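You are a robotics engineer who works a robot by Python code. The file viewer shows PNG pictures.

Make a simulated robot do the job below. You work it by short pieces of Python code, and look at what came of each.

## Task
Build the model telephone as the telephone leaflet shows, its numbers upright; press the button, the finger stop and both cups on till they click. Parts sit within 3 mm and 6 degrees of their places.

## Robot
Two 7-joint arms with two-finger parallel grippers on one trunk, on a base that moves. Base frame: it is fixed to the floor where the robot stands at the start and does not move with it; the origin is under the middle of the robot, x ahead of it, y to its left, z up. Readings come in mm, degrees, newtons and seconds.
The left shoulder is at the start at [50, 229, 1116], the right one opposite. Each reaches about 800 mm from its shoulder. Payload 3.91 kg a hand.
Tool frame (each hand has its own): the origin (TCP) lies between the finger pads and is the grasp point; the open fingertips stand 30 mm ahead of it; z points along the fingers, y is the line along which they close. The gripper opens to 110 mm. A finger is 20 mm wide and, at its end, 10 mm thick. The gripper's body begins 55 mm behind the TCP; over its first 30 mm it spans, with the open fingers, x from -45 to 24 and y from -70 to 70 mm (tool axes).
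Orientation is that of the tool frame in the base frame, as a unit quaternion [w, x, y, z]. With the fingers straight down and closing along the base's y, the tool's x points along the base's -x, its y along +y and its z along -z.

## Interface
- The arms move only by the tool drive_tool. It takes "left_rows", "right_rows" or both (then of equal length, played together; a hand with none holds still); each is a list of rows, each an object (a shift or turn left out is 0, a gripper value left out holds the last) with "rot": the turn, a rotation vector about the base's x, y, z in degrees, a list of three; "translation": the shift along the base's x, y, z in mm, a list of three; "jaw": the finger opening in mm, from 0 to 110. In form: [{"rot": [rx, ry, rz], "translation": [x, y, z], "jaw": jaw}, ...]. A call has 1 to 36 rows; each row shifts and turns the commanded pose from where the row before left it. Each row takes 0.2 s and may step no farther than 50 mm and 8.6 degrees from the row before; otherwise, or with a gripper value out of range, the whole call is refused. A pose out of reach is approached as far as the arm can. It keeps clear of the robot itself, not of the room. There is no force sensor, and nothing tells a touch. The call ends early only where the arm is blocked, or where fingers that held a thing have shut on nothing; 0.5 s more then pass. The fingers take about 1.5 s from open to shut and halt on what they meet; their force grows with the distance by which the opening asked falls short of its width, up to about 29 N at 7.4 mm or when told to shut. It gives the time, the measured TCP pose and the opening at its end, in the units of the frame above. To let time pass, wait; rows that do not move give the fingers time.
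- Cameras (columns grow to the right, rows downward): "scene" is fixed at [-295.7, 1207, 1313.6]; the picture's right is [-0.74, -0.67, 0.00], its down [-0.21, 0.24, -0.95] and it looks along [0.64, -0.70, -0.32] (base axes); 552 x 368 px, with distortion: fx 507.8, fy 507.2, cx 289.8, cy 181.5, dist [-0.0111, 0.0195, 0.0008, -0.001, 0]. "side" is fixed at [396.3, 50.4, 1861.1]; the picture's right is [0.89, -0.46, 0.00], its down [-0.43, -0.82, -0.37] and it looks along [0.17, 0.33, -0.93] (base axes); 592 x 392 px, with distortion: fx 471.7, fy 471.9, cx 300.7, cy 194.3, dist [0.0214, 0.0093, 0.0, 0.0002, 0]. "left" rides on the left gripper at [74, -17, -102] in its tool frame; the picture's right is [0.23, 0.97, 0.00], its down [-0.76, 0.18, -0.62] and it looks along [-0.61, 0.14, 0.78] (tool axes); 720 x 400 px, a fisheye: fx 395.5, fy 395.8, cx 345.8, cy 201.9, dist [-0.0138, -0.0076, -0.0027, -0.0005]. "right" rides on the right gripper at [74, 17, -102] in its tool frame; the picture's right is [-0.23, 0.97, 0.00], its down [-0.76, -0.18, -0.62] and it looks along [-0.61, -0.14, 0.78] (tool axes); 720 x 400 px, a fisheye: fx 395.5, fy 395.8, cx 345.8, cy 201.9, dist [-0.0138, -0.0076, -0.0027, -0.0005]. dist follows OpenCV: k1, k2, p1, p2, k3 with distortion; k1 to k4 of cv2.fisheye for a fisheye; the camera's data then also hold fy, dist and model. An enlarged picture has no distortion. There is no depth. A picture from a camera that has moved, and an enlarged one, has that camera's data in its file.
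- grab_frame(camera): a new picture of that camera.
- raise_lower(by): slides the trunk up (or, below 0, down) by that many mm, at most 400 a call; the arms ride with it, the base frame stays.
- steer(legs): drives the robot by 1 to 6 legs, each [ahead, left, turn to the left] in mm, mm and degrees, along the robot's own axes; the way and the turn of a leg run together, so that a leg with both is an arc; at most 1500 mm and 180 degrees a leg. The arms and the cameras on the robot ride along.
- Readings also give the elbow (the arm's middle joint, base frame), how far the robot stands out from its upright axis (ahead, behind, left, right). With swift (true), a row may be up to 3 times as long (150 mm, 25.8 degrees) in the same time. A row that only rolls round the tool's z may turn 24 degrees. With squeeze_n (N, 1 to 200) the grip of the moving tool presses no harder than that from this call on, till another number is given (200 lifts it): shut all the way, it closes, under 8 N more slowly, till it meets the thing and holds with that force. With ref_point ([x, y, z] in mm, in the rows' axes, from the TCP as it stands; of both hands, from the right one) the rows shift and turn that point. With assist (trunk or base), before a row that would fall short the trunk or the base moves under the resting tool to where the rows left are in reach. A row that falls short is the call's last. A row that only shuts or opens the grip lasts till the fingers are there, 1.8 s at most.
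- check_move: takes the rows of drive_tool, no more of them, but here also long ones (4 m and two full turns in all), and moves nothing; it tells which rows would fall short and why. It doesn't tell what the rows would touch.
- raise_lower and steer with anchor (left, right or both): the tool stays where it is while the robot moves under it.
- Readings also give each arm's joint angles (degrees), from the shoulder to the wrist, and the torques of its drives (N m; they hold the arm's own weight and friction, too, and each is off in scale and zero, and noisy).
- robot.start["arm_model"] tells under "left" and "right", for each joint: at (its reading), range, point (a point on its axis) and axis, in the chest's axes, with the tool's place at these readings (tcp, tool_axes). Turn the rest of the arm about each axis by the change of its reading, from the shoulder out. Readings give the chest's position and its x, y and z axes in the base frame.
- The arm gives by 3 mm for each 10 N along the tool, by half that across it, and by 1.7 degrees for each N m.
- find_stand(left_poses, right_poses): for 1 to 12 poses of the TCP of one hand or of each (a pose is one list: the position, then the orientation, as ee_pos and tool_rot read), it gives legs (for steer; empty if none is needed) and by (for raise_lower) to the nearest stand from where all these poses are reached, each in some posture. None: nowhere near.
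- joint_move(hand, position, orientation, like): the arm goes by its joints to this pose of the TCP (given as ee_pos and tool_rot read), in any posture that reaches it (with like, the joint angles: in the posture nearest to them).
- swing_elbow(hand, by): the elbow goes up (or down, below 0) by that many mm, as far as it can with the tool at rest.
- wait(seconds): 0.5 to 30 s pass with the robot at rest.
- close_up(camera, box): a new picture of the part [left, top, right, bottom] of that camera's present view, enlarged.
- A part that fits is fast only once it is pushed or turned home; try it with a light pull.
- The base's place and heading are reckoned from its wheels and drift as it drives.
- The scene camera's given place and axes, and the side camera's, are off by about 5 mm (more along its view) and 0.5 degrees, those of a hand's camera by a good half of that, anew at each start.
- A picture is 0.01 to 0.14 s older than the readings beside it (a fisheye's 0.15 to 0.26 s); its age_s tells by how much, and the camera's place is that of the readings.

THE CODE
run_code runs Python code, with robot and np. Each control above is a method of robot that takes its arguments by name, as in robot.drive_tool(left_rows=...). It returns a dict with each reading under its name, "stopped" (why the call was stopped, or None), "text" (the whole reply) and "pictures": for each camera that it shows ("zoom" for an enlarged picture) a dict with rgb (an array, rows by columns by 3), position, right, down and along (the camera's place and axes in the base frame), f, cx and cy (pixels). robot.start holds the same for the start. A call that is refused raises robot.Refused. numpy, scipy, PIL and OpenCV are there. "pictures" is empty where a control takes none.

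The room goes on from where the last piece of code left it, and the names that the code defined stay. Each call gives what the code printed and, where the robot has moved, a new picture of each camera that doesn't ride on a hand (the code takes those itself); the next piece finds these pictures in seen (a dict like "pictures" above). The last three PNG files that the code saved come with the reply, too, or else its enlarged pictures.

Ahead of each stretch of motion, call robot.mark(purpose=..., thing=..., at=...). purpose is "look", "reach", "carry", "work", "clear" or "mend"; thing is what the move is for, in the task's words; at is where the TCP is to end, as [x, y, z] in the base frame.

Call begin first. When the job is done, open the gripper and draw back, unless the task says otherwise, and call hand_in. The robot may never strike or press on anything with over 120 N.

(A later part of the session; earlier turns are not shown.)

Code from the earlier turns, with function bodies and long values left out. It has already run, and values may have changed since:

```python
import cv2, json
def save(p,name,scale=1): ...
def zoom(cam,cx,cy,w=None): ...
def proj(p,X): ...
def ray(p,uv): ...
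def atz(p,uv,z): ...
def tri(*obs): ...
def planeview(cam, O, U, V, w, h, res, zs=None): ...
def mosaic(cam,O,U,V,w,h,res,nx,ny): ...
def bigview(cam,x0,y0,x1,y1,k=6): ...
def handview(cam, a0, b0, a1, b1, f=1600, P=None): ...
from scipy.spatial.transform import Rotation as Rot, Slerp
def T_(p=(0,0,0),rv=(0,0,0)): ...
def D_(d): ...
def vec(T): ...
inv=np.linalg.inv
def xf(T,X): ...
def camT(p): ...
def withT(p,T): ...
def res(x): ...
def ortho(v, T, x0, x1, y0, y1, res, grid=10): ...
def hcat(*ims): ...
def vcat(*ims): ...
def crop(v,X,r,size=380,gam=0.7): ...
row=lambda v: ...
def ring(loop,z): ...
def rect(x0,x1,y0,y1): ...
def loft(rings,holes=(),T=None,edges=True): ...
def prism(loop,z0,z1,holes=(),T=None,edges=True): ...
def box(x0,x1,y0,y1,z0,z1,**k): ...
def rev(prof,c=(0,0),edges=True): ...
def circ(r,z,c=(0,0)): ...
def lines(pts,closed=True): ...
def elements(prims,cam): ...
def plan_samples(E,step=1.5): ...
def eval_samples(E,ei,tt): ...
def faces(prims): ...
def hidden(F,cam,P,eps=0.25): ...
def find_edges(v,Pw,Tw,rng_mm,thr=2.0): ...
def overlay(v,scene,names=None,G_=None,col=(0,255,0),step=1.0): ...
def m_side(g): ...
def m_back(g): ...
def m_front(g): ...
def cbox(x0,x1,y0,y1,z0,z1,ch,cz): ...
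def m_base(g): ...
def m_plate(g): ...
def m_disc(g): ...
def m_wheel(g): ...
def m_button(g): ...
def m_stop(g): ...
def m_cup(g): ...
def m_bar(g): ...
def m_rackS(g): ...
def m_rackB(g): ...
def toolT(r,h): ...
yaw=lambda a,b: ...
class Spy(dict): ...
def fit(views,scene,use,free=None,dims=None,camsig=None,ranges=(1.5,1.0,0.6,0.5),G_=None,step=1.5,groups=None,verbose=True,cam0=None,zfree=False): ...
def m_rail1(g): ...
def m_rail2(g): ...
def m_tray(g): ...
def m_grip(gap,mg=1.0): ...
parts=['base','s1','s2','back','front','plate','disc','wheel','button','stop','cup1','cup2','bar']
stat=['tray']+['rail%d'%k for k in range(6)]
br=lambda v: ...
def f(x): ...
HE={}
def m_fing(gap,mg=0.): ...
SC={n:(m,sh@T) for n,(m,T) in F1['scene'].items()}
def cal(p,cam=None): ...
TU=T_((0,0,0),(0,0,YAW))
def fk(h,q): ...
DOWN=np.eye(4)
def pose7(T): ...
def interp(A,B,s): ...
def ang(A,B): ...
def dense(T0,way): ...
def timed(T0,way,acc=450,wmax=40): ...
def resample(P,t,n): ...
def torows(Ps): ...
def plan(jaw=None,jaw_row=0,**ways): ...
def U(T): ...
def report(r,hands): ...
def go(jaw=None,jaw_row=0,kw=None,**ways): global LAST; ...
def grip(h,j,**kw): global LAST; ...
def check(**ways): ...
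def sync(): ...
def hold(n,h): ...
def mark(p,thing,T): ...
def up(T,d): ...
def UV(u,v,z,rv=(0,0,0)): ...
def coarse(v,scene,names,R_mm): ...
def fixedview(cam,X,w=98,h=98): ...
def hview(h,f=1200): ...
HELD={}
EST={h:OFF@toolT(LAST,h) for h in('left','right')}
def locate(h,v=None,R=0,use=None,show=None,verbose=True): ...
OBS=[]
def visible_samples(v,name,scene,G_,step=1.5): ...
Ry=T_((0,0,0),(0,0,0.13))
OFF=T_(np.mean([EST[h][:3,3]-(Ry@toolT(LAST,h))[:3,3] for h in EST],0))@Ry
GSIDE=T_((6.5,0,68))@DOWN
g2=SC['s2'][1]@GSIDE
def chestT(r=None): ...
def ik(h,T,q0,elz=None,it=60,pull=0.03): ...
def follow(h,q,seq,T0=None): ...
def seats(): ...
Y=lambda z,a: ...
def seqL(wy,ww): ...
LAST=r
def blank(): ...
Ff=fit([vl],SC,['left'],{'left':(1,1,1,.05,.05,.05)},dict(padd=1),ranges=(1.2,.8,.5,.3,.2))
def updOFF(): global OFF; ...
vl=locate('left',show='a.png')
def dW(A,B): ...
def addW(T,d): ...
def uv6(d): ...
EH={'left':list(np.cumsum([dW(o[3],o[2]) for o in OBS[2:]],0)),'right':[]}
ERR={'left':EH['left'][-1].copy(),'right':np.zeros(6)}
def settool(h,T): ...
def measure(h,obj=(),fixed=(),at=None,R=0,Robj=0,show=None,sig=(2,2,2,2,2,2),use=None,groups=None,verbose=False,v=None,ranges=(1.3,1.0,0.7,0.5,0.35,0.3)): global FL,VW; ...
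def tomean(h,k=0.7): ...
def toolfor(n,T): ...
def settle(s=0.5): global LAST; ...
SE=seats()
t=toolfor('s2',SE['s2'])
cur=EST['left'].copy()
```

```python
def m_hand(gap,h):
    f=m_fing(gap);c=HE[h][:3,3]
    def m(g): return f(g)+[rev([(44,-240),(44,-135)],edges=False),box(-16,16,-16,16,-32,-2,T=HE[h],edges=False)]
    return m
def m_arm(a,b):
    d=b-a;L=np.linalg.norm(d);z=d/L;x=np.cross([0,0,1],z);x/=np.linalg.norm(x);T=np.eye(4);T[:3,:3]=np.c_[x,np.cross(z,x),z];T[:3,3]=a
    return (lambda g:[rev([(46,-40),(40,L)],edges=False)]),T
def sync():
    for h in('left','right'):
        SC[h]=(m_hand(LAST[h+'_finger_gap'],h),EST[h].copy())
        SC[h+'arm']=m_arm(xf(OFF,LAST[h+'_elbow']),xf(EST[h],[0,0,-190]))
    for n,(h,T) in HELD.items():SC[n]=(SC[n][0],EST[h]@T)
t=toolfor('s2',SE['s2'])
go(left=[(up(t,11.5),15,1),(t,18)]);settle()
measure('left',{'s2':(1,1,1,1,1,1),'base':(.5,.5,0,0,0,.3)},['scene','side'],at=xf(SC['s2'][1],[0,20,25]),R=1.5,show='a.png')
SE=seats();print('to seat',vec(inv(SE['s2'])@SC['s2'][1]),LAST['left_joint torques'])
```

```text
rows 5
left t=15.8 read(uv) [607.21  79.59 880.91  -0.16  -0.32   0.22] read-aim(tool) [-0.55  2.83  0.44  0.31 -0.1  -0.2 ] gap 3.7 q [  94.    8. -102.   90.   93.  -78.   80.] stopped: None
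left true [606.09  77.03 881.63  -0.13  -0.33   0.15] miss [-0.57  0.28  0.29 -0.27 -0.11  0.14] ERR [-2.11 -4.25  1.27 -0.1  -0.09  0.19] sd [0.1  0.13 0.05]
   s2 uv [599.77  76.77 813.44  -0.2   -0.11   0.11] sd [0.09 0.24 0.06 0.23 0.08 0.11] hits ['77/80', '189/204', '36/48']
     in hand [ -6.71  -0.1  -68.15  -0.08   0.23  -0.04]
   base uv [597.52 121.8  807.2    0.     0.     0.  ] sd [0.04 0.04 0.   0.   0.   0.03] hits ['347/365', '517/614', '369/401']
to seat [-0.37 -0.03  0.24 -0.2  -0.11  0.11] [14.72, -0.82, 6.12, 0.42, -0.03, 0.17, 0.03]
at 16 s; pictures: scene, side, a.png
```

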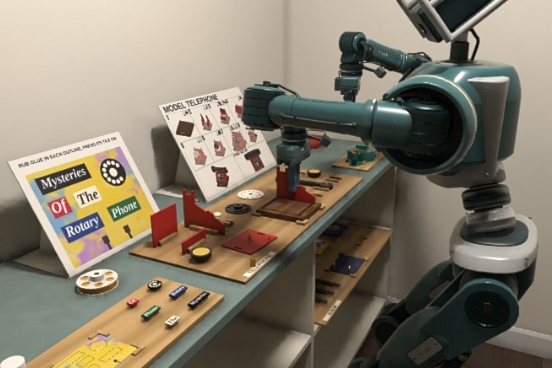

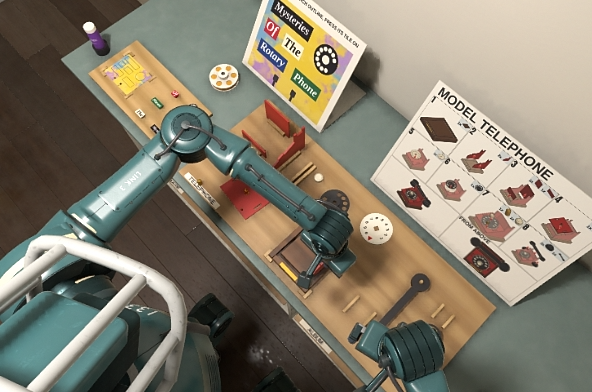

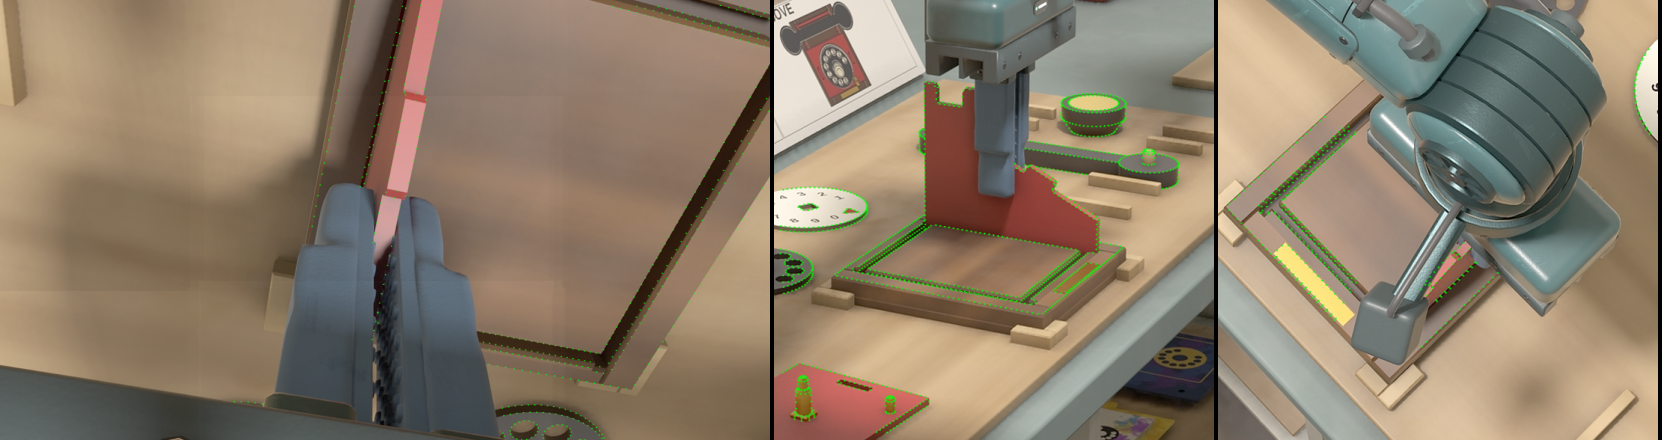

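```python
cur=EST['left'].copy();mark('clear','first side wall',up(cur,75))
HELD.pop('s2');grip('left',24)
g1=SC['s1'][1]@GSIDE;mark('reach','second side wall',g1);tomean('left')
go(left=[(up(cur,95),130,35),(up(g1,100),200,35),(g1,90)]);settle()
measure('left',{'s2':(1,1,1,1,1,1)},['scene','side'],at=xf(SC['s2'][1],[0,20,25]),R=2,show='a.png')
print('to seat',vec(inv(SE['s2'])@SC['s2'][1]),'grasp off',vec(inv(g1)@EST['left']))
```

```text
left t=17.1 read(uv) [607.16  79.39 881.01  -0.05  -0.34   0.22] read-aim(tool) [-1.07  2.36  0.62 -0.08 -0.01 -0.07] gap 24.7 q [  94.    8. -102.   90.   93.  -78.   80.] stopped: None
rows 17
left t=20.9 read(uv) [732.58 328.58 875.01   0.11  -0.02   0.1 ] read-aim(tool) [-0.86  1.65  0.19 -0.11 -0.02 -0.09] gap 24.7 q [  90.   35. -100.   75.   93.  -80.   40.] stopped: None
left true [731.65 327.25 875.34   0.22  -0.02   0.07] miss [-0.07  0.33  0.14  0.22 -0.02  0.07] ERR [-2.13 -3.96  1.22  0.19 -0.04  0.13] sd [0.06 0.17 0.05]
   s2 uv [599.75  76.65 813.25  -0.07   0.03   0.1 ] sd [0.07 0.08 0.05 0.08 0.05 0.05] hits ['246/282', '281/287']
to seat [-0.4  -0.15  0.05 -0.07  0.03  0.09] grasp off [ 0.07  0.33 -0.14 -0.22 -0.02 -0.07]
at 21 s; pictures: scene, side, a.png
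```

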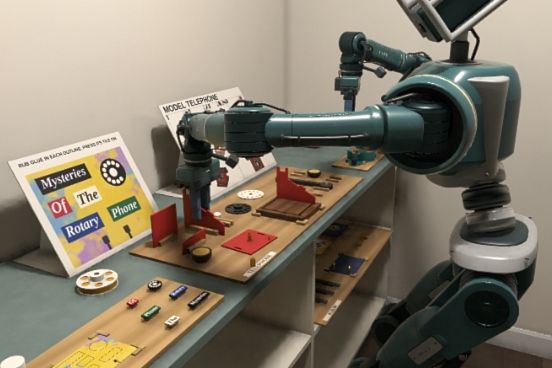

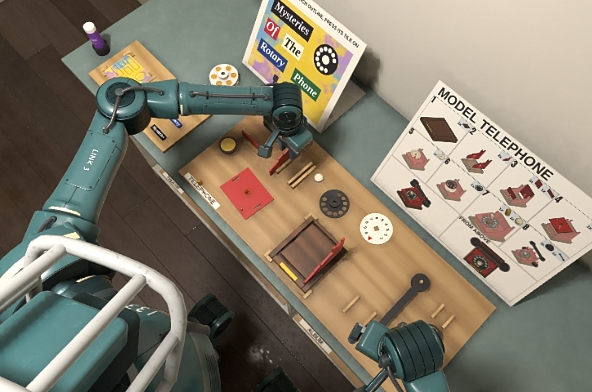

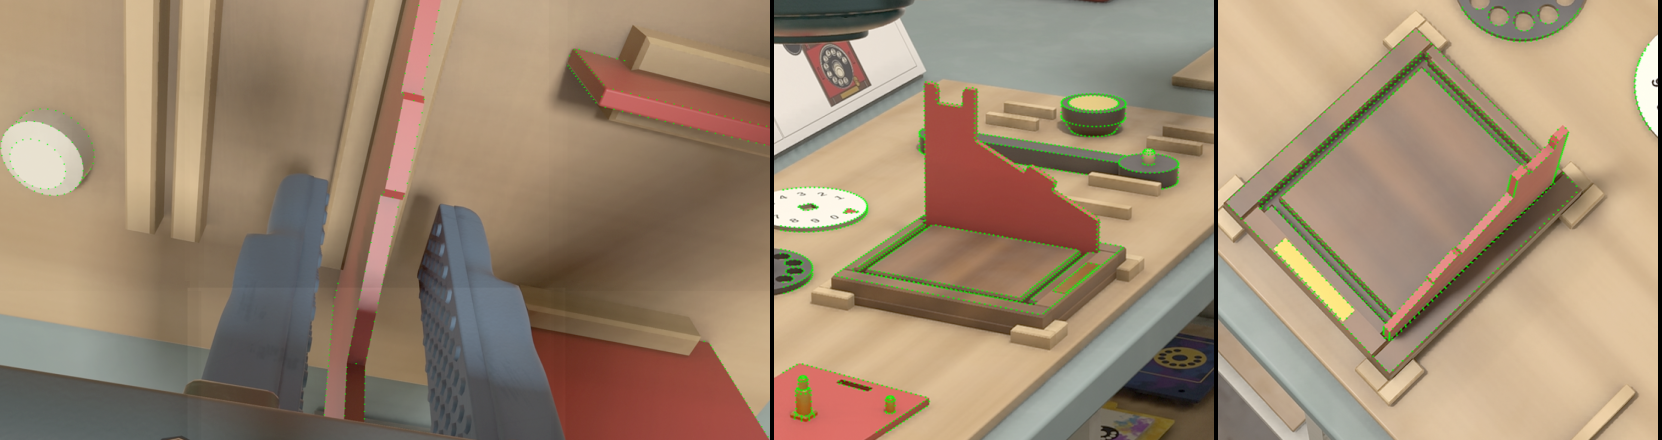

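```python
grip('left',0);hold('s1','left')
measure('left',['s1'],['scene'],at=xf(SC['s1'][1],[0,0,45]))
tg=SE['s1']@T_((-0.15,0,0))
t=toolfor('s1',tg);mark('carry','second side wall',t)
cur=EST['left'].copy()
go(left=[(up(cur,16),50),(up(cur,55),110,32),(up(t,50),180,25),(up(t,14),60)]);settle()
measure('left',{'s1':(1,1,1,1,1,1)},['scene','side'],at=xf(SC['s1'][1],[0,-20,25]),R=2,show='a.png')
print('to seat',vec(inv(SE['s1'])@SC['s1'][1]))
```

```text
left t=22.1 read(uv) [732.49 328.61 875.11   0.11  -0.02   0.1 ] read-aim(tool) [-0.84  1.35  0.23  0.1   0.   -0.03] gap 3.5 q [  90.   35. -100.   75.   93.  -80.   40.] stopped: None
left true [731.7  327.07 875.42   0.27   0.02   0.11] miss [ 0.05 -0.18  0.08  0.05  0.04  0.04] ERR [-2.08 -4.14  1.3   0.24 -0.    0.16] sd [0.14 0.17 0.05]
   s1 uv [725.3  327.12 807.1   -0.06   0.04   0.04] sd [0.09 0.15 0.06 0.14 0.08 0.07] hits ['78/78', '204/217']
     in hand [ -6.37  -0.26 -68.32  -0.33   0.01  -0.07]
rows 12
left t=24.9 read(uv) [606.37 167.73 894.61   0.11  -0.02   0.1 ] read-aim(tool) [-0.03  1.06  0.92  0.21 -0.   -0.03] gap 3.5 q [  94.   24. -100.  102.   92.  -81.   76.] stopped: None
left true [605.8  166.26 894.35   0.15  -0.08   0.08] miss [-0.54 -0.41 -1.18 -0.17 -0.07  0.01] ERR [-2.63 -4.55  0.12  0.06 -0.07  0.17] sd [0.07 0.07 0.03]
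   s1 uv [599.38 166.29 826.33   0.05   0.04   0.07] sd [0.06 0.06 0.05 0.07 0.06 0.07] hits ['93/94', '210/257', '91/95']
     in hand [ -6.51  -0.15 -68.01  -0.1    0.12  -0.02]
to seat [-0.76 -0.51 13.13  0.05  0.04  0.06]
at 25 s; pictures: scene, side, z.png, a.png
```

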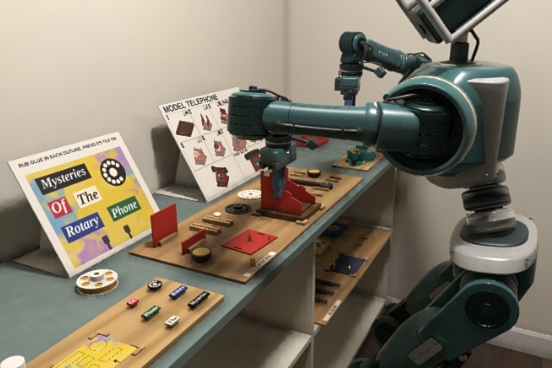

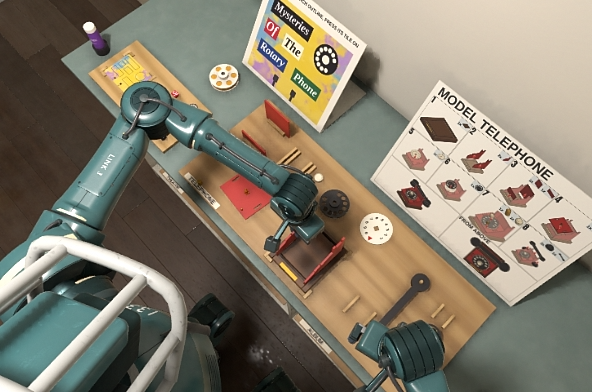

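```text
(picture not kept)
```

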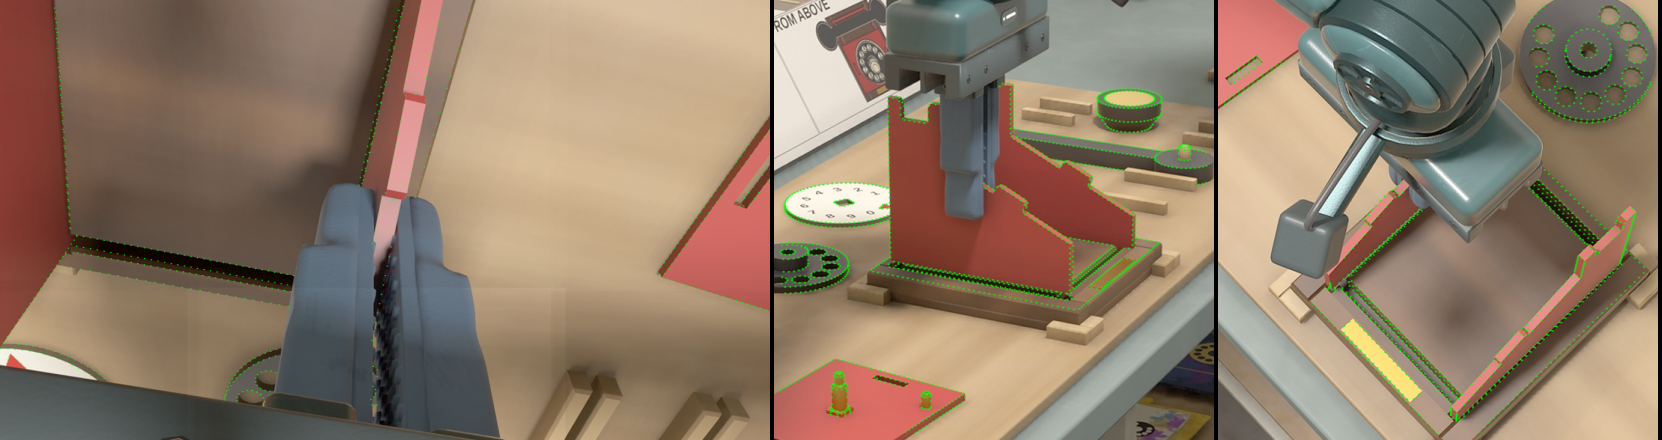

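```python
t=toolfor('s1',SE['s1'])
go(left=[(up(t,11.5),12,0.7),(t,18)]);settle()
measure('left',{'s1':(1,1,1,1,1,1),'base':(.5,.5,0,0,0,.3)},['scene','side'],at=xf(SC['s1'][1],[0,-20,25]),R=1.5)
SE=seats();print('to seat',vec(inv(SE['s1'])@SC['s1'][1]),LAST['left_joint torques'])
gb=SC['back'][1]@Y(88,-90);cur=EST['left'].copy()
c=check(left=[up(cur,95),up(gb,70),gb,up(gb,110),up(SE['back']@Y(88,-90),110),SE['back']@Y(88,-90)])
```

```text
rows 4
left t=26.5 read(uv) [608.47 168.17 881.41   0.11  -0.02   0.1 ] read-aim(tool) [-1.96  1.35 -0.18 -0.01  0.1  -0.08] gap 3.5 q [  93.   24. -101.  101.   91.  -80.   76.] stopped: None
left true [606.64 166.78 882.36   0.13  -0.06   0.07] miss [ 0.13 -0.05  1.14  0.03  0.06  0.05] ERR [-2.5  -4.59  1.26  0.09 -0.01  0.23] sd [0.09 0.09 0.04]
   s1 uv [600.21 166.82 814.42   0.05   0.06   0.12] sd [0.08 0.19 0.06 0.19 0.08 0.11] hits ['74/75', '183/204', '68/71']
     in hand [ -6.51  -0.11 -67.94  -0.09   0.12   0.05]
   base uv [597.56 121.79 807.2    0.     0.     0.01] sd [0.03 0.02 0.   0.   0.   0.03] hits ['236/240', '312/339', '518/605']
to seat [0.04 0.03 1.22 0.05 0.06 0.11] [14.49, -0.75, 6.06, 0.42, -0.01, 0.21, 0.06]
every row is in reach
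at 27 s; pictures: scene, side, z.png
```

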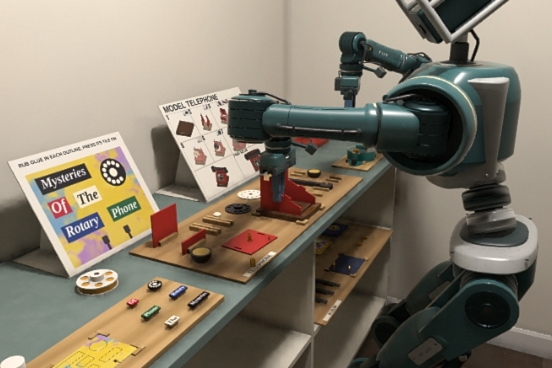

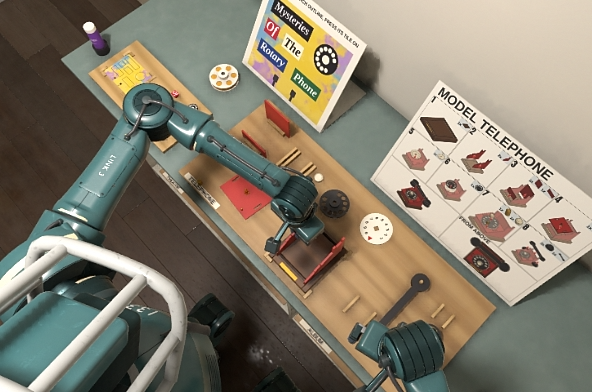

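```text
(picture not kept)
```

```python
go(left=[(up(EST['left'],-1.4),10)])
cur=EST['left'].copy();mark('clear','second side wall',up(cur,75))
HELD.pop('s1');SC['s1']=(m_side,SE['s1'].copy());grip('left',24)
mark('reach','back wall',gb);tomean('left')
go(left=[(up(cur,100),130,25),(up(gb,70),200,35),(gb,90)]);settle()
measure('left',{'s1':(1,1,1,1,1,1),'s2':(1,1,1,1,1,1)},['scene','side'],at=xf(SC['base'][1],[0,0,35]),R=2,show='a.png')
print('to seat',[vec(inv(SE[n])@SC[n][1]) for n in('s1','s2')],'grasp off',vec(inv(gb)@EST['left']))
```

```text
rows 1
left t=27.4 read(uv) [607.59 168.73 881.71   0.13   0.1    0.1 ] read-aim(tool) [-0.95  1.96 -0.74  0.    0.16 -0.03] gap 3.5 q [  93.   24. -101.  101.   91.  -80.   76.] stopped: None
left t=28.2 read(uv) [607.72 168.8  881.61   0.11  -0.02   0.1 ] read-aim(tool) [-1.08  2.03 -0.64  0.02  0.05 -0.03] gap 24.4 q [  93.   24. -101.  101.   91.  -80.   76.] stopped: None
rows 19
left t=32.4 read(uv) [774.39 414.9  895.51  -0.09   0.27 -90.15] read-aim(tool) [ 2.84  1.47 -0.31  0.23  0.11  0.15] gap 24.4 q [ 90.  36. -96.  57.  93. -85. -69.] stopped: None
left true [773.81 412.64 895.96  -0.14   0.14 -90.25] miss [ 0.88  0.58  0.75  0.    0.18 -0.26] ERR [-1.38 -3.81  1.82  0.07  0.17 -0.14] sd [0.11 0.16 0.15]
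   s1 uv [600.6  167.03 813.25  -0.03   0.06  -0.01] sd [0.06 0.09 0.05 0.08 0.05 0.06] hits ['252/280', '286/294']
   s2 uv [599.79  76.7  813.24  -0.06   0.03   0.03] sd [0.07 0.09 0.05 0.08 0.05 0.05] hits ['245/273', '277/287']
to seat [array([ 0.43,  0.24,  0.04, -0.03,  0.06, -0.02]), array([-0.4 , -0.09,  0.04, -0.06,  0.03,  0.02])] grasp off [ 0.58  0.88 -0.75  0.18  0.    0.26]
at 33 s; pictures: scene, side, a.png
```

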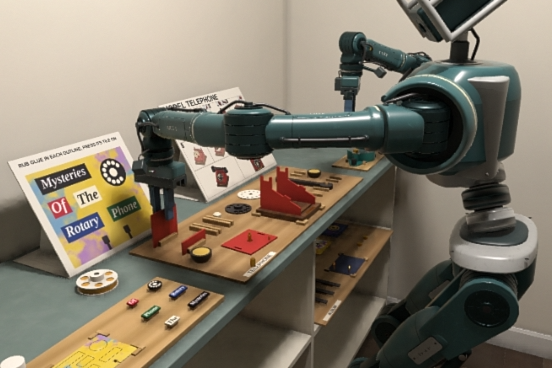

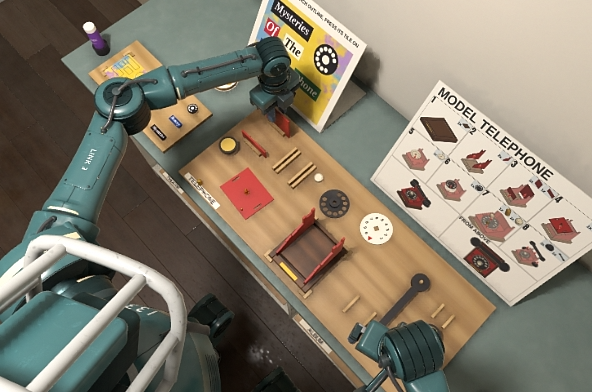

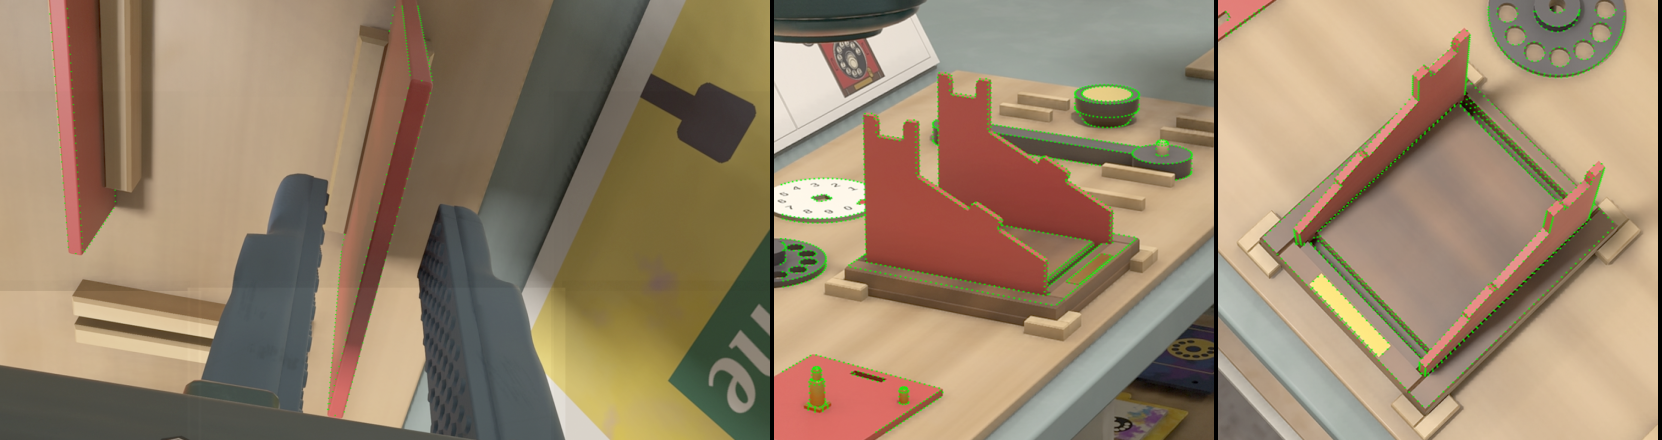

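```python
grip('left',0);hold('back','left')
measure('left',['back'],['scene','side'],at=xf(SC['back'][1],[0,0,35]))
tb=lambda dx,z,a:toolfor('back',SE['back']@T_((dx,0,z),(0,0,a)))
mark('carry','back wall',tb(0,0,0))
cur=EST['left'].copy()
go(left=[(up(cur,16),50),(up(cur,135),150,80),(tb(-13,135,18),180,22),(tb(-13,106,18),60)]);settle()
measure('left',{'back':(1,1,1,1,1,1)},['scene','side'],at=xf(SC['back'][1],[-20,0,-10]),R=2,show='a.png')
print('to seat',vec(inv(SE['back'])@SC['back'][1]))
```

```text
left t=33.7 read(uv) [774.2  414.95 895.61  -0.22   0.29 -90.06] read-aim(tool) [ 2.32  0.38  0.34  0.14  0.04 -0.2 ] gap 2.9 q [ 90.  36. -96.  57.  93. -85. -69.] stopped: None
left true [773.72 412.48 895.44  -0.25   0.26 -90.22] miss [-0.08 -0.15 -0.51  0.    0.14  0.03] ERR [-1.46 -3.96  1.31  0.07  0.32 -0.11] sd [0.17 0.23 0.23]
   back uv [772.89 412.1  807.28   0.01   0.47  -0.05] sd [0.08 0.1  0.09 0.09 0.07 0.07] hits ['103/104', '135/176', '121/132']
     in hand [  0.39  -0.33 -88.16  -0.11   0.12  90.17]
rows 17
left t=37.6 read(uv) [ 640.81  122.39 1004.81    0.23   -0.16  -72.2 ] read-aim(tool) [ 0.42 -0.75  2.55 -0.11  0.01  0.04] gap 2.9 q [102.  15. -92.  86. 102. -92.  -1.] stopped: None
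left true [ 640.05  120.44 1006.35    0.29   -0.32  -72.26] miss [-1.59 -1.77 -1.01  0.   -0.26 -0.1 ] ERR [-3.05 -5.74  0.3   0.07  0.06 -0.21] sd [0.07 0.08 0.04]
   back uv [640.81 119.82 917.93   0.06  -0.38  17.72] sd [0.04 0.08 0.12 0.09 0.05 0.06] hits ['123/127', '182/187', '92/105']
     in hand [  0.69  -0.08 -88.43   0.06   0.07  89.99]
to seat [-13.86  -1.98 104.73   0.06  -0.38  17.71]
at 38 s; pictures: scene, side, z.png, a.png
```

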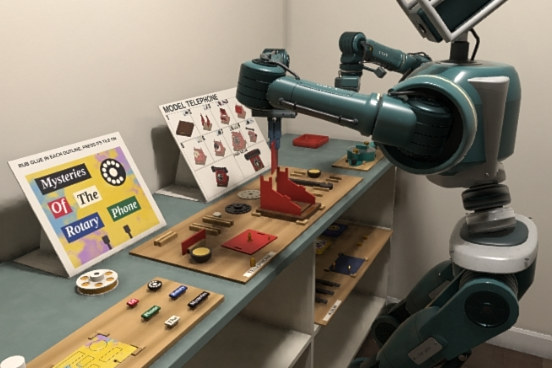

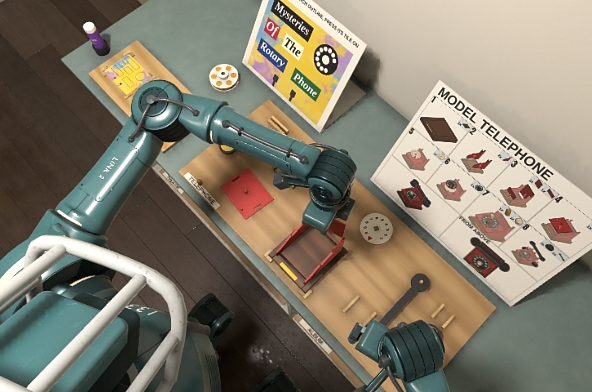

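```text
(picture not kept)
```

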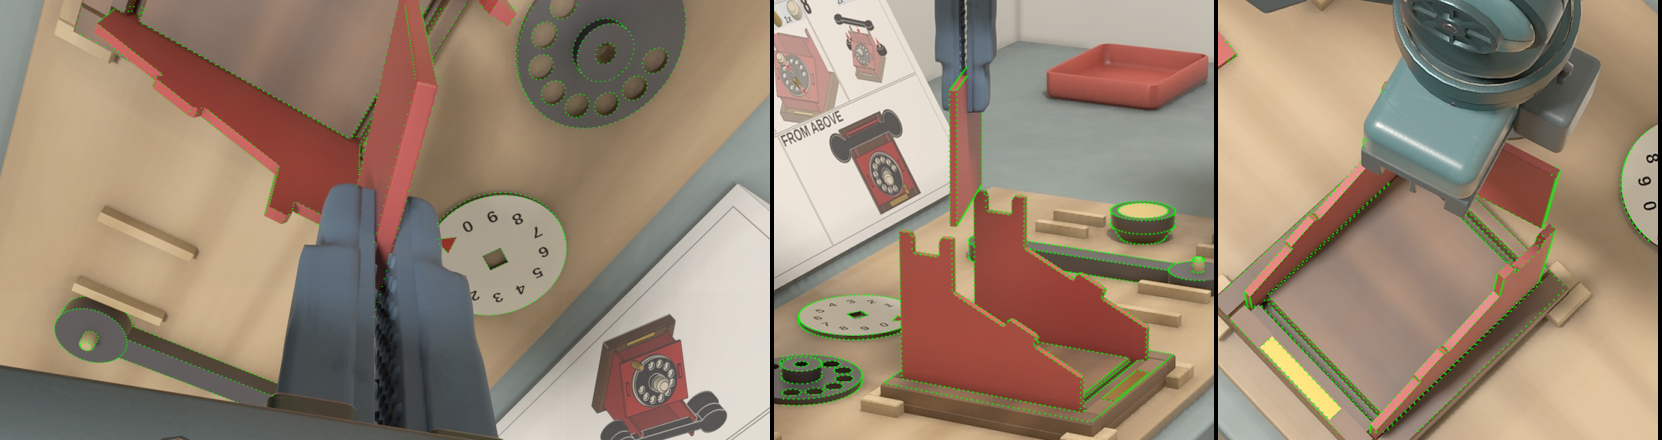

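```python
tomean('left',0.4)
go(left=[(tb(-13,102.5,18),15,1),(tb(-13,80,18),45,8),(tb(0,28,0),45,8),(tb(0,13.5,0),35)]);settle()
measure('left',{'back':(1,1,1,1,1,1),'s1':(.5,.5,.1,1,.1,.3),'s2':(.5,.5,.1,1,.1,.3)},['scene','side'],at=xf(SC['base'][1],[20,0,50]),R=2,show='a.png')
print('to seat',vec(inv(SE['back'])@SC['back'][1]))
```

```text
rows 12
left t=40.9 read(uv) [656.76 126.14 914.31  -0.27  -0.09 -89.58] read-aim(tool) [ 3.51  2.03  0.81  0.12 -0.14 -0.4 ] gap 2.9 q [ 93.  15. -96.  84.  94. -85. -21.] stopped: None
left true [655.66 124.1  914.49  -0.28  -0.14 -89.62] miss [ 0.94  1.48 -0.64 -0.19  0.1   0.36] ERR [-1.74 -3.73 -0.05 -0.1   0.15  0.24] sd [0.13 0.12 0.04]
   back uv [655.41 123.3  826.08   0.18   0.2    0.5 ] sd [0.07 0.4  0.18 0.39 0.07 0.15] hits ['53/58', '41/62', '22/27']
     in hand [  0.38  -0.12 -88.42   0.27   0.44  90.12]
   s1 uv [600.6  167.37 813.23  -0.17   0.02  -0.34] sd [0.09 0.27 0.08 0.26 0.07 0.2 ] hits ['9/95', '41/280', '46/170']
   s2 uv [599.98  76.76 813.2   -0.07   0.01   0.12] sd [0.05 0.09 0.04 0.08 0.04 0.05] hits ['153/161', '232/246', '271/288']
to seat [ 0.74  1.5  12.87  0.18  0.2   0.49]
at 41 s; pictures: scene, side, a.png
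```

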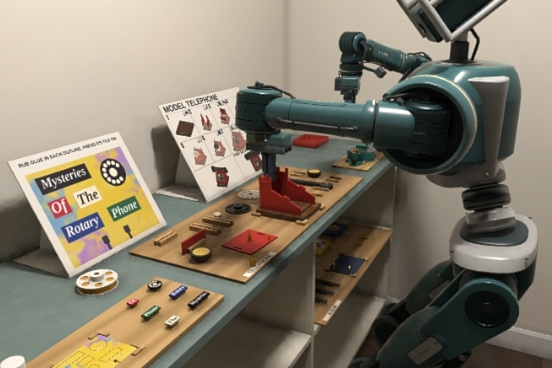

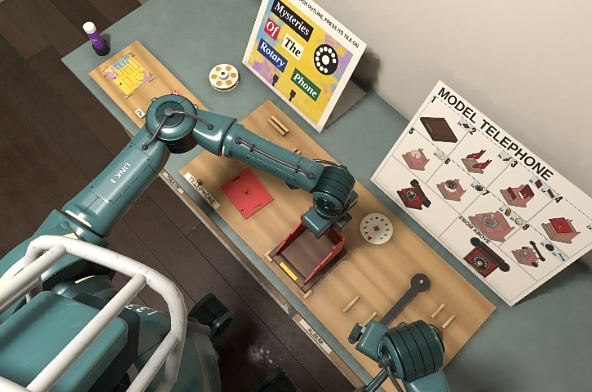

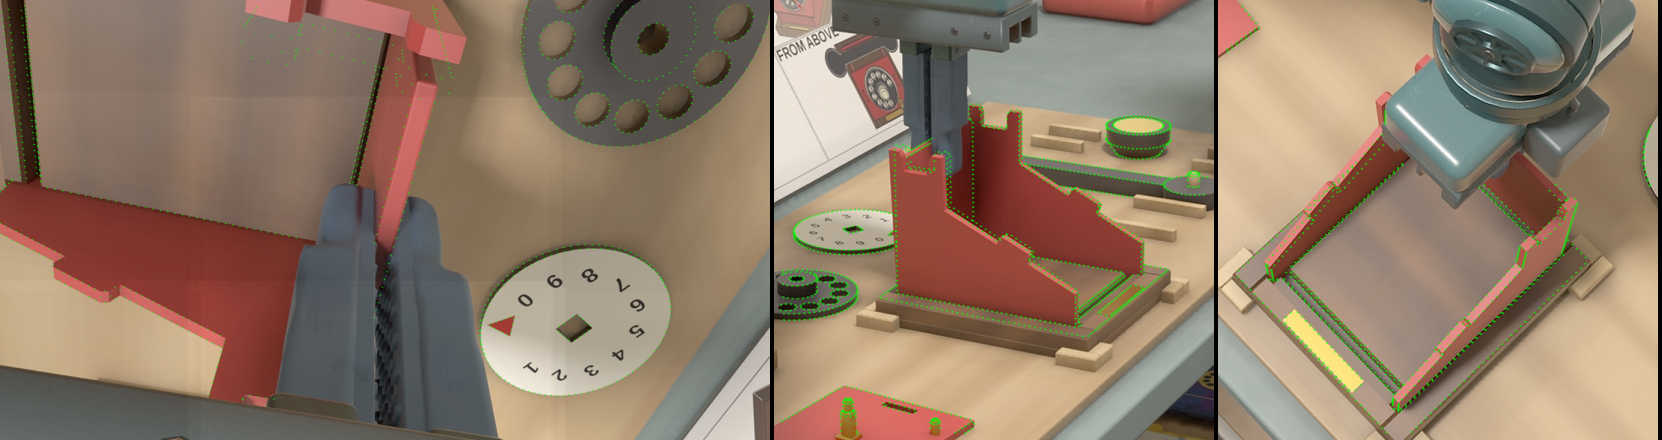

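```python
def refit_lean(n,views,axis=0,angs=np.arange(-5,5.1,0.5)):
    best=None
    for a in angs:
        rv=np.zeros(3);rv[axis]=a;sc=dict(SC);sc[n]=(SC[n][0],SE[n]@T_((0,0,4),rv)@T_((0,0,-4)))
        F=fit(views,sc,[n],{n:(.6,.6,.3,.5,.5,.4)},ranges=(0.8,.4),verbose=False,step=3)
        s=sum((abs(b['r'])/b['ppm']<0.3).sum() for b in F['blocks'])
        if best is None or s>best[0]:best=(s,F['scene'])
    F=fit(views,best[1],[n],{n:(.6,.6,.3,.5,.5,.4)},ranges=(0.6,.4,.3));SC[n]=F['scene'][n];print(n,'to seat',vec(inv(SE[n])@SC[n][1]))
refit_lean('s1',VW)
```

```text
v0 left s1:59/59/0.06
 v1 scene s1:272/280/0.07
 v2 side s1:200/208/0.05
s1 to seat [ 0.42  0.    0.16 -4.11  0.03  0.15]
at 41 s; pictures: none, as the robot has not moved
```

```python
t=toolfor('back',SE['back']@T_((0.1,0.4,0)))
go(left=[(up(t,11.3),8,0.6),(up(t,-0.8),16)]);settle()
measure('left',{'back':(.5,.5,.5,.4,.4,.4),'s1':(.5,.5,.1,1,.1,.3),'s2':(.5,.5,.1,1,.1,.3)},['scene','side'],at=xf(SC['base'][1],[20,0,50]),R=2,show='a.png')
print('to seat',vec(inv(SE['back'])@SC['back'][1]))
```

```text
rows 6
left t=42.8 read(uv) [658.03 125.15 902.81  -0.02  -0.13 -90.31] read-aim(tool) [ 1.85  3.31 -2.    0.04  0.36  0.2 ] gap 2.9 q [ 92.  14. -97.  84.  93. -84. -21.] stopped: None
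left true [654.68 122.14 901.7    0.03  -0.25 -90.33] miss [-0.05 -1.15  0.88  0.32 -0.08 -0.22] ERR [-1.79 -4.88  0.83  0.22  0.07  0.02] sd [0.08 0.08 0.03]
   back uv [654.92 121.51 813.4    0.09  -0.08  -0.08] sd [0.29 0.32 0.17 0.21 0.22 0.11] hits ['51/56', '32/45', '4/7']
     in hand [  0.42  -0.04 -88.3    0.1    0.26  90.25]
   s1 uv [600.58 166.81 813.34  -3.89   0.03   0.16] sd [0.06 0.12 0.04 0.1  0.04 0.07] hits ['68/68', '268/280', '230/238']
   s2 uv [599.95  76.68 813.18  -0.07  -0.01   0.  ] sd [0.05 0.09 0.04 0.08 0.04 0.05] hits ['138/140', '229/242', '272/287']
to seat [ 0.25 -0.3   0.2   0.09 -0.08 -0.09]
at 43 s; pictures: scene, side, a.png
```

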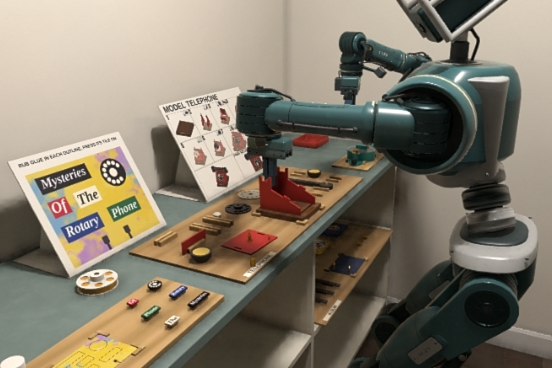

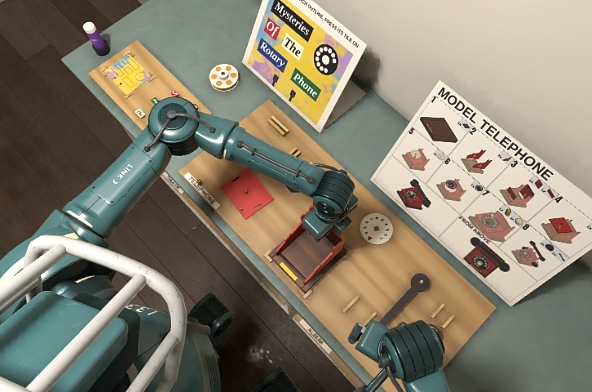

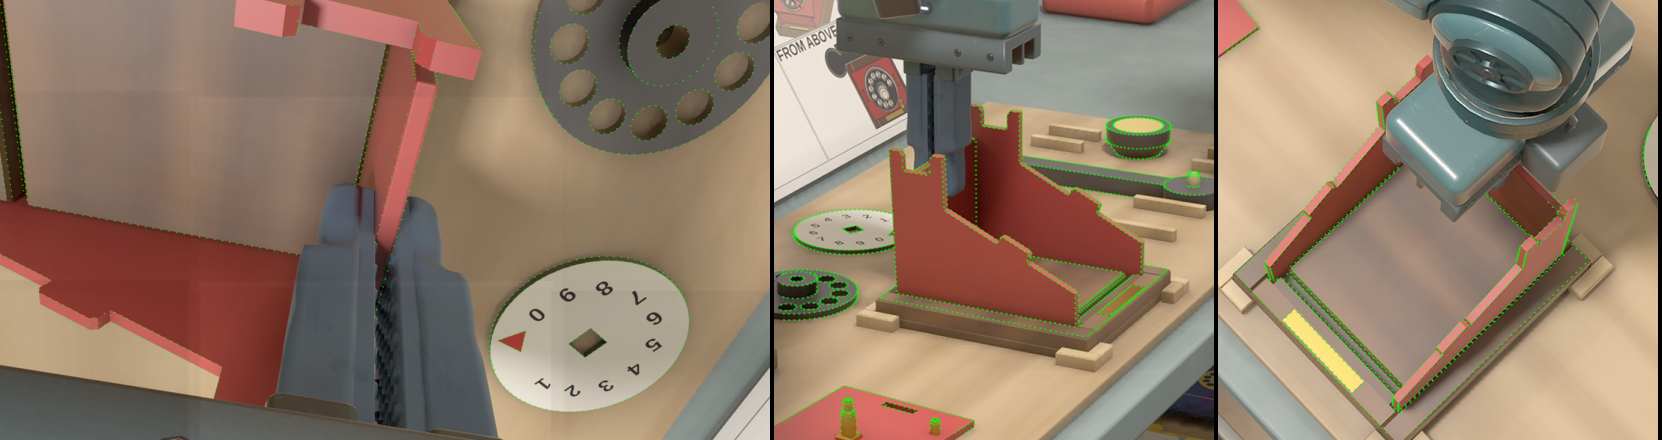

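```python
cur=EST['left'].copy();mark('clear','back wall',up(cur,70))
HELD.pop('back');grip('left',24)
gf=SC['front'][1]@Y(47,-90);mark('reach','front wall',gf);tomean('left')
go(left=[(up(cur,88),120,30),(up(gf,85),200,45),(gf,80)]);settle()
measure('left',{'back':(1,1,.3,.3,1,1),'s1':(.5,.5,.1,1,.1,.3),'s2':(.5,.5,.1,1,.1,.3)},['scene','side'],at=xf(SC['base'][1],[10,0,40]),R=2,show='a.png')
print('to seat',[vec(inv(SE[n])@SC[n][1]) for n in('back','s1','s2')],'grasp off',vec(inv(gf)@EST['left']))
```

```text
left t=44.1 read(uv) [656.4  123.43 900.81  -0.02  -0.13 -90.31] read-aim(tool) [ 1.31  1.71  0.89  0.11  0.05 -0.02] gap 23.9 q [ 92.  14. -97.  84.  92. -84. -21.] stopped: None
rows 16
left t=47.7 read(uv) [694.29 415.29 852.71  -0.02  -0.13 -90.31] read-aim(tool) [ 3.32  1.51  1.49 -0.07 -0.09  0.33] gap 23.9 q [  89.   50. -101.   85.   90.  -78.  -56.] stopped: None
left true [692.66 413.67 854.27   0.11  -0.14 -90.36] miss [-0.12  1.7   0.06 -0.02 -0.16 -0.38] ERR [-2.12 -2.82  0.97  0.1  -0.1  -0.32] sd [0.09 0.17 0.09]
   back uv [655.03 121.46 813.41  -0.04  -0.11  -0.29] sd [0.19 0.19 0.16 0.19 0.16 0.12] hits ['41/41', '86/118']
   s1 uv [600.57 166.73 813.37  -3.98   0.03   0.09] sd [0.06 0.13 0.05 0.12 0.04 0.08] hits ['247/259', '267/274']
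   s2 uv [599.92  76.69 813.22  -0.08   0.02  -0.01] sd [0.07 0.09 0.05 0.08 0.05 0.05] hits ['187/205', '277/287']
to seat [array([ 0.36, -0.34,  0.2 , -0.04, -0.11, -0.3 ]), array([ 0.4 , -0.06,  0.17, -3.98,  0.04,  0.08]), array([-0.27, -0.1 ,  0.02, -0.08,  0.02, -0.02])] grasp off [ 1.7  -0.12 -0.06 -0.16 -0.02  0.38]
at 48 s; pictures: scene, side, a.png
```

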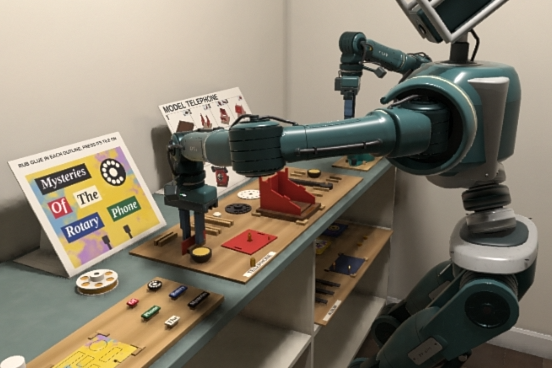

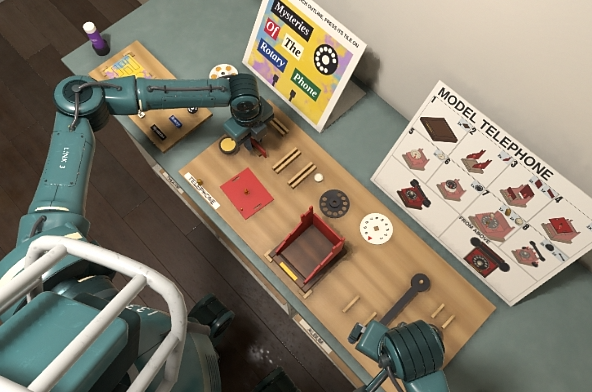

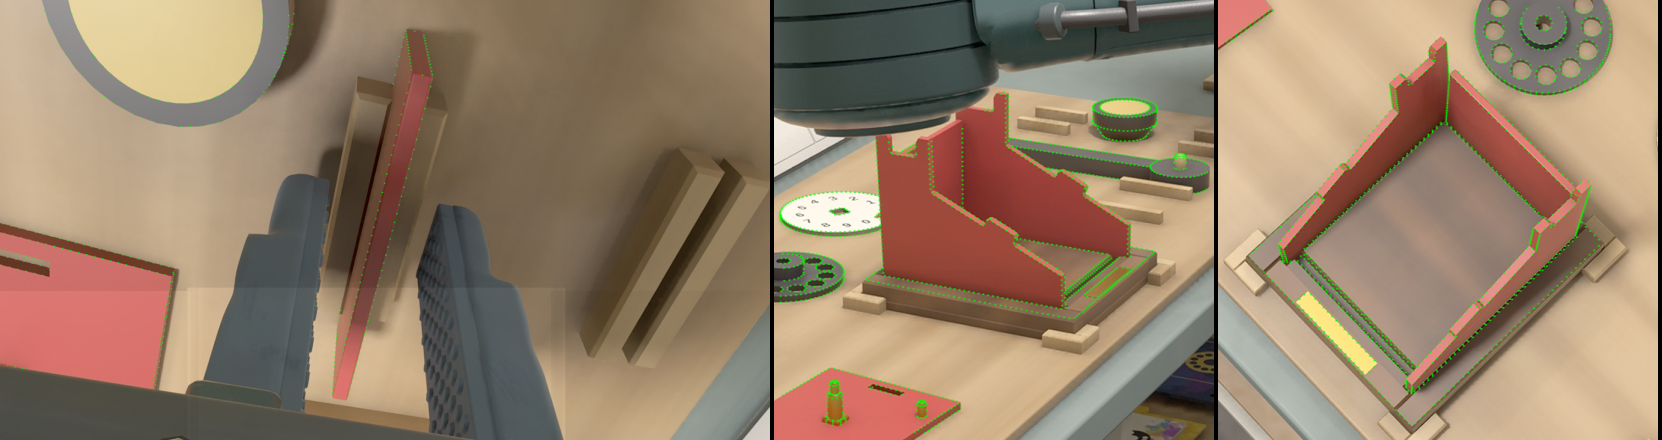

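```python
grip('left',0);hold('front','left')
measure('left',['front'],['scene','side'],at=xf(SC['front'][1],[0,0,15]))
tf=lambda dx,dy,z:toolfor('front',SE['front']@T_((dx,dy,z)))
mark('carry','front wall',tf(0,0,0))
cur=EST['left'].copy()
ch=np.r_[TU[:3,:3]@[0,1.6,0],0,0,0]  # the arm's usual offset over the base
go(left=[(up(cur,16),50),(up(cur,75),130,45),(tf(0,110,62),190,50),(addW(tf(0,1.1,60),ch),150,16),(addW(tf(0,1.1,38),ch),50)]);settle()
settool('left',addW(EST['left'],-ch))
measure('left',{'front':(1,1,1,1,1,1)},['scene','side'],at=xf(SC['front'][1],[20,0,0]),R=2,show='a.png')
print('to seat',vec(inv(SE['front'])@SC['front'][1]))
```

```text
left t=48.9 read(uv) [694.3  416.02 853.01   0.11  -0.14 -89.83] read-aim(tool) [ 2.36  1.61  1.26  0.   -0.   -0.53] gap 2.8 q [  89.   50. -101.   85.   90.  -78.  -56.] stopped: None
left true [692.52 413.71 853.19   0.06  -0.26 -89.82] miss [-0.15  0.04 -1.08 -0.11 -0.04  0.54] ERR [-2.26 -2.78 -0.11 -0.01 -0.14  0.21] sd [0.09 0.19 0.08]
   front uv [692.62 412.07 807.42   0.12  -0.11   0.16] sd [0.07 0.11 0.09 0.14 0.15 0.07] hits ['84/84', '103/113', '64/78']
     in hand [  1.53  -0.07 -45.77   0.13   0.27  89.98]
rows 16
left t=52.5 read(uv) [550.01 125.74 896.31  -0.14  -0.11 -90.31] read-aim(tool) [-0.47  0.37  0.66  0.11  0.09  0.34] gap 2.8 q [ 92.  20. -97. 109.  90. -83.  -1.] stopped: None
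left true [547.99 124.49 897.01  -0.26  -0.11 -90.34] miss [-1.66 -0.12  0.04  0.02  0.19 -0.37] ERR [-3.92 -4.5  -0.07  0.01  0.05 -0.16] sd [0.08 0.07 0.04]
   front uv [547.88 122.74 851.07   0.23   0.15  -0.22] sd [0.05 0.11 0.09 0.18 0.11 0.07] hits ['87/98', '115/133', '51/57']
     in hand [  1.56  -0.02 -45.95   0.32   0.41  90.13]
to seat [-1.78  0.96 37.87  0.23  0.15 -0.23]
at 53 s; pictures: scene, side, z.png, a.png
```

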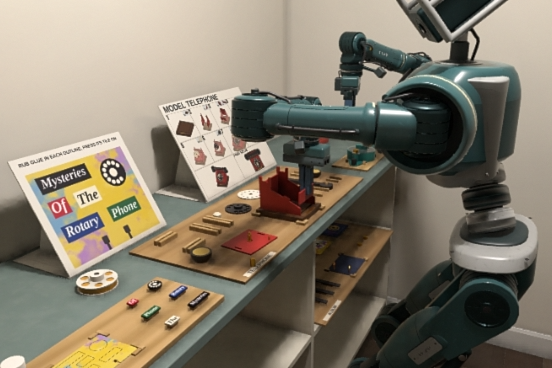

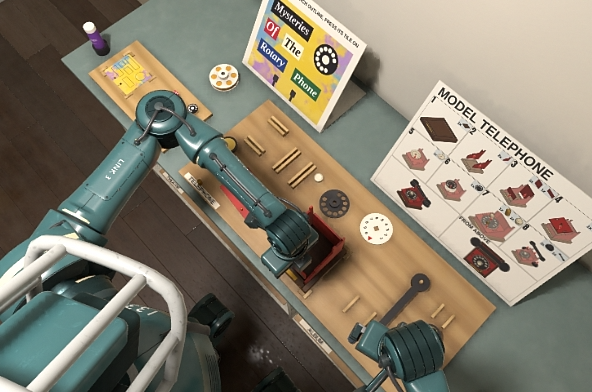

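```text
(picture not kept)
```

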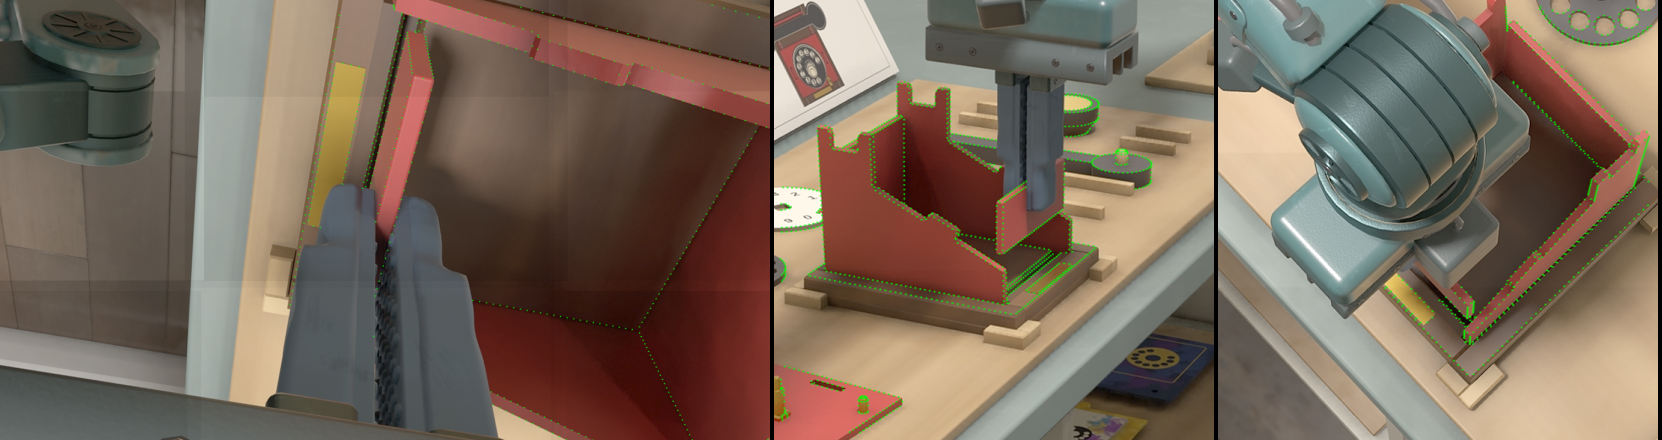

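```python
go(left=[(tf(-0.6,1.1,30),30,3),(tf(-0.3,0.6,13),30)]);settle()
measure('left',{'front':(.3,.3,.3,.3,.3,.3)},['scene','side'],at=xf(SC['front'][1],[20,0,15]),R=2)
d=vec(inv(SE['front'])@SC['front'][1]);print('to seat',d)
```

```text
rows 5
left t=54.5 read(uv) [551.39 127.63 871.81  -0.2   -0.49 -89.99] read-aim(tool) [ 3.32  2.05  0.3  -0.13  0.03 -0.13] gap 2.8 q [  90.   19. -100.  109.   87.  -80.   -1.] stopped: None
left true [549.43 124.88 873.1   -0.48  -0.44 -90.1 ] miss [ 0.09  0.57  0.96 -0.12  0.08  0.01] ERR [-3.83 -3.93  0.89 -0.11  0.13 -0.15] sd [0.1  0.08 0.06]
   front uv [549.42 122.8  826.93  -0.11   0.03  -0.  ] sd [0.05 0.12 0.09 0.16 0.12 0.07] hits ['72/79', '97/105', '39/49']
     in hand [  1.61   0.02 -46.19   0.37   0.37  90.1 ]
to seat [-0.23  1.02 13.72 -0.11  0.03 -0.01]
at 55 s; pictures: scene, side, z.png
```

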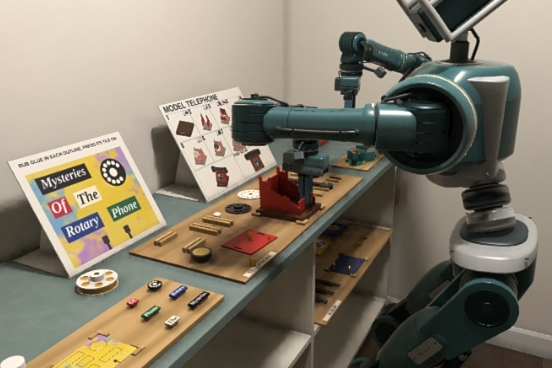

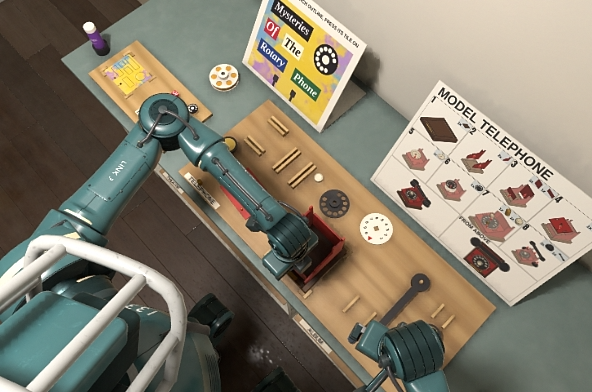

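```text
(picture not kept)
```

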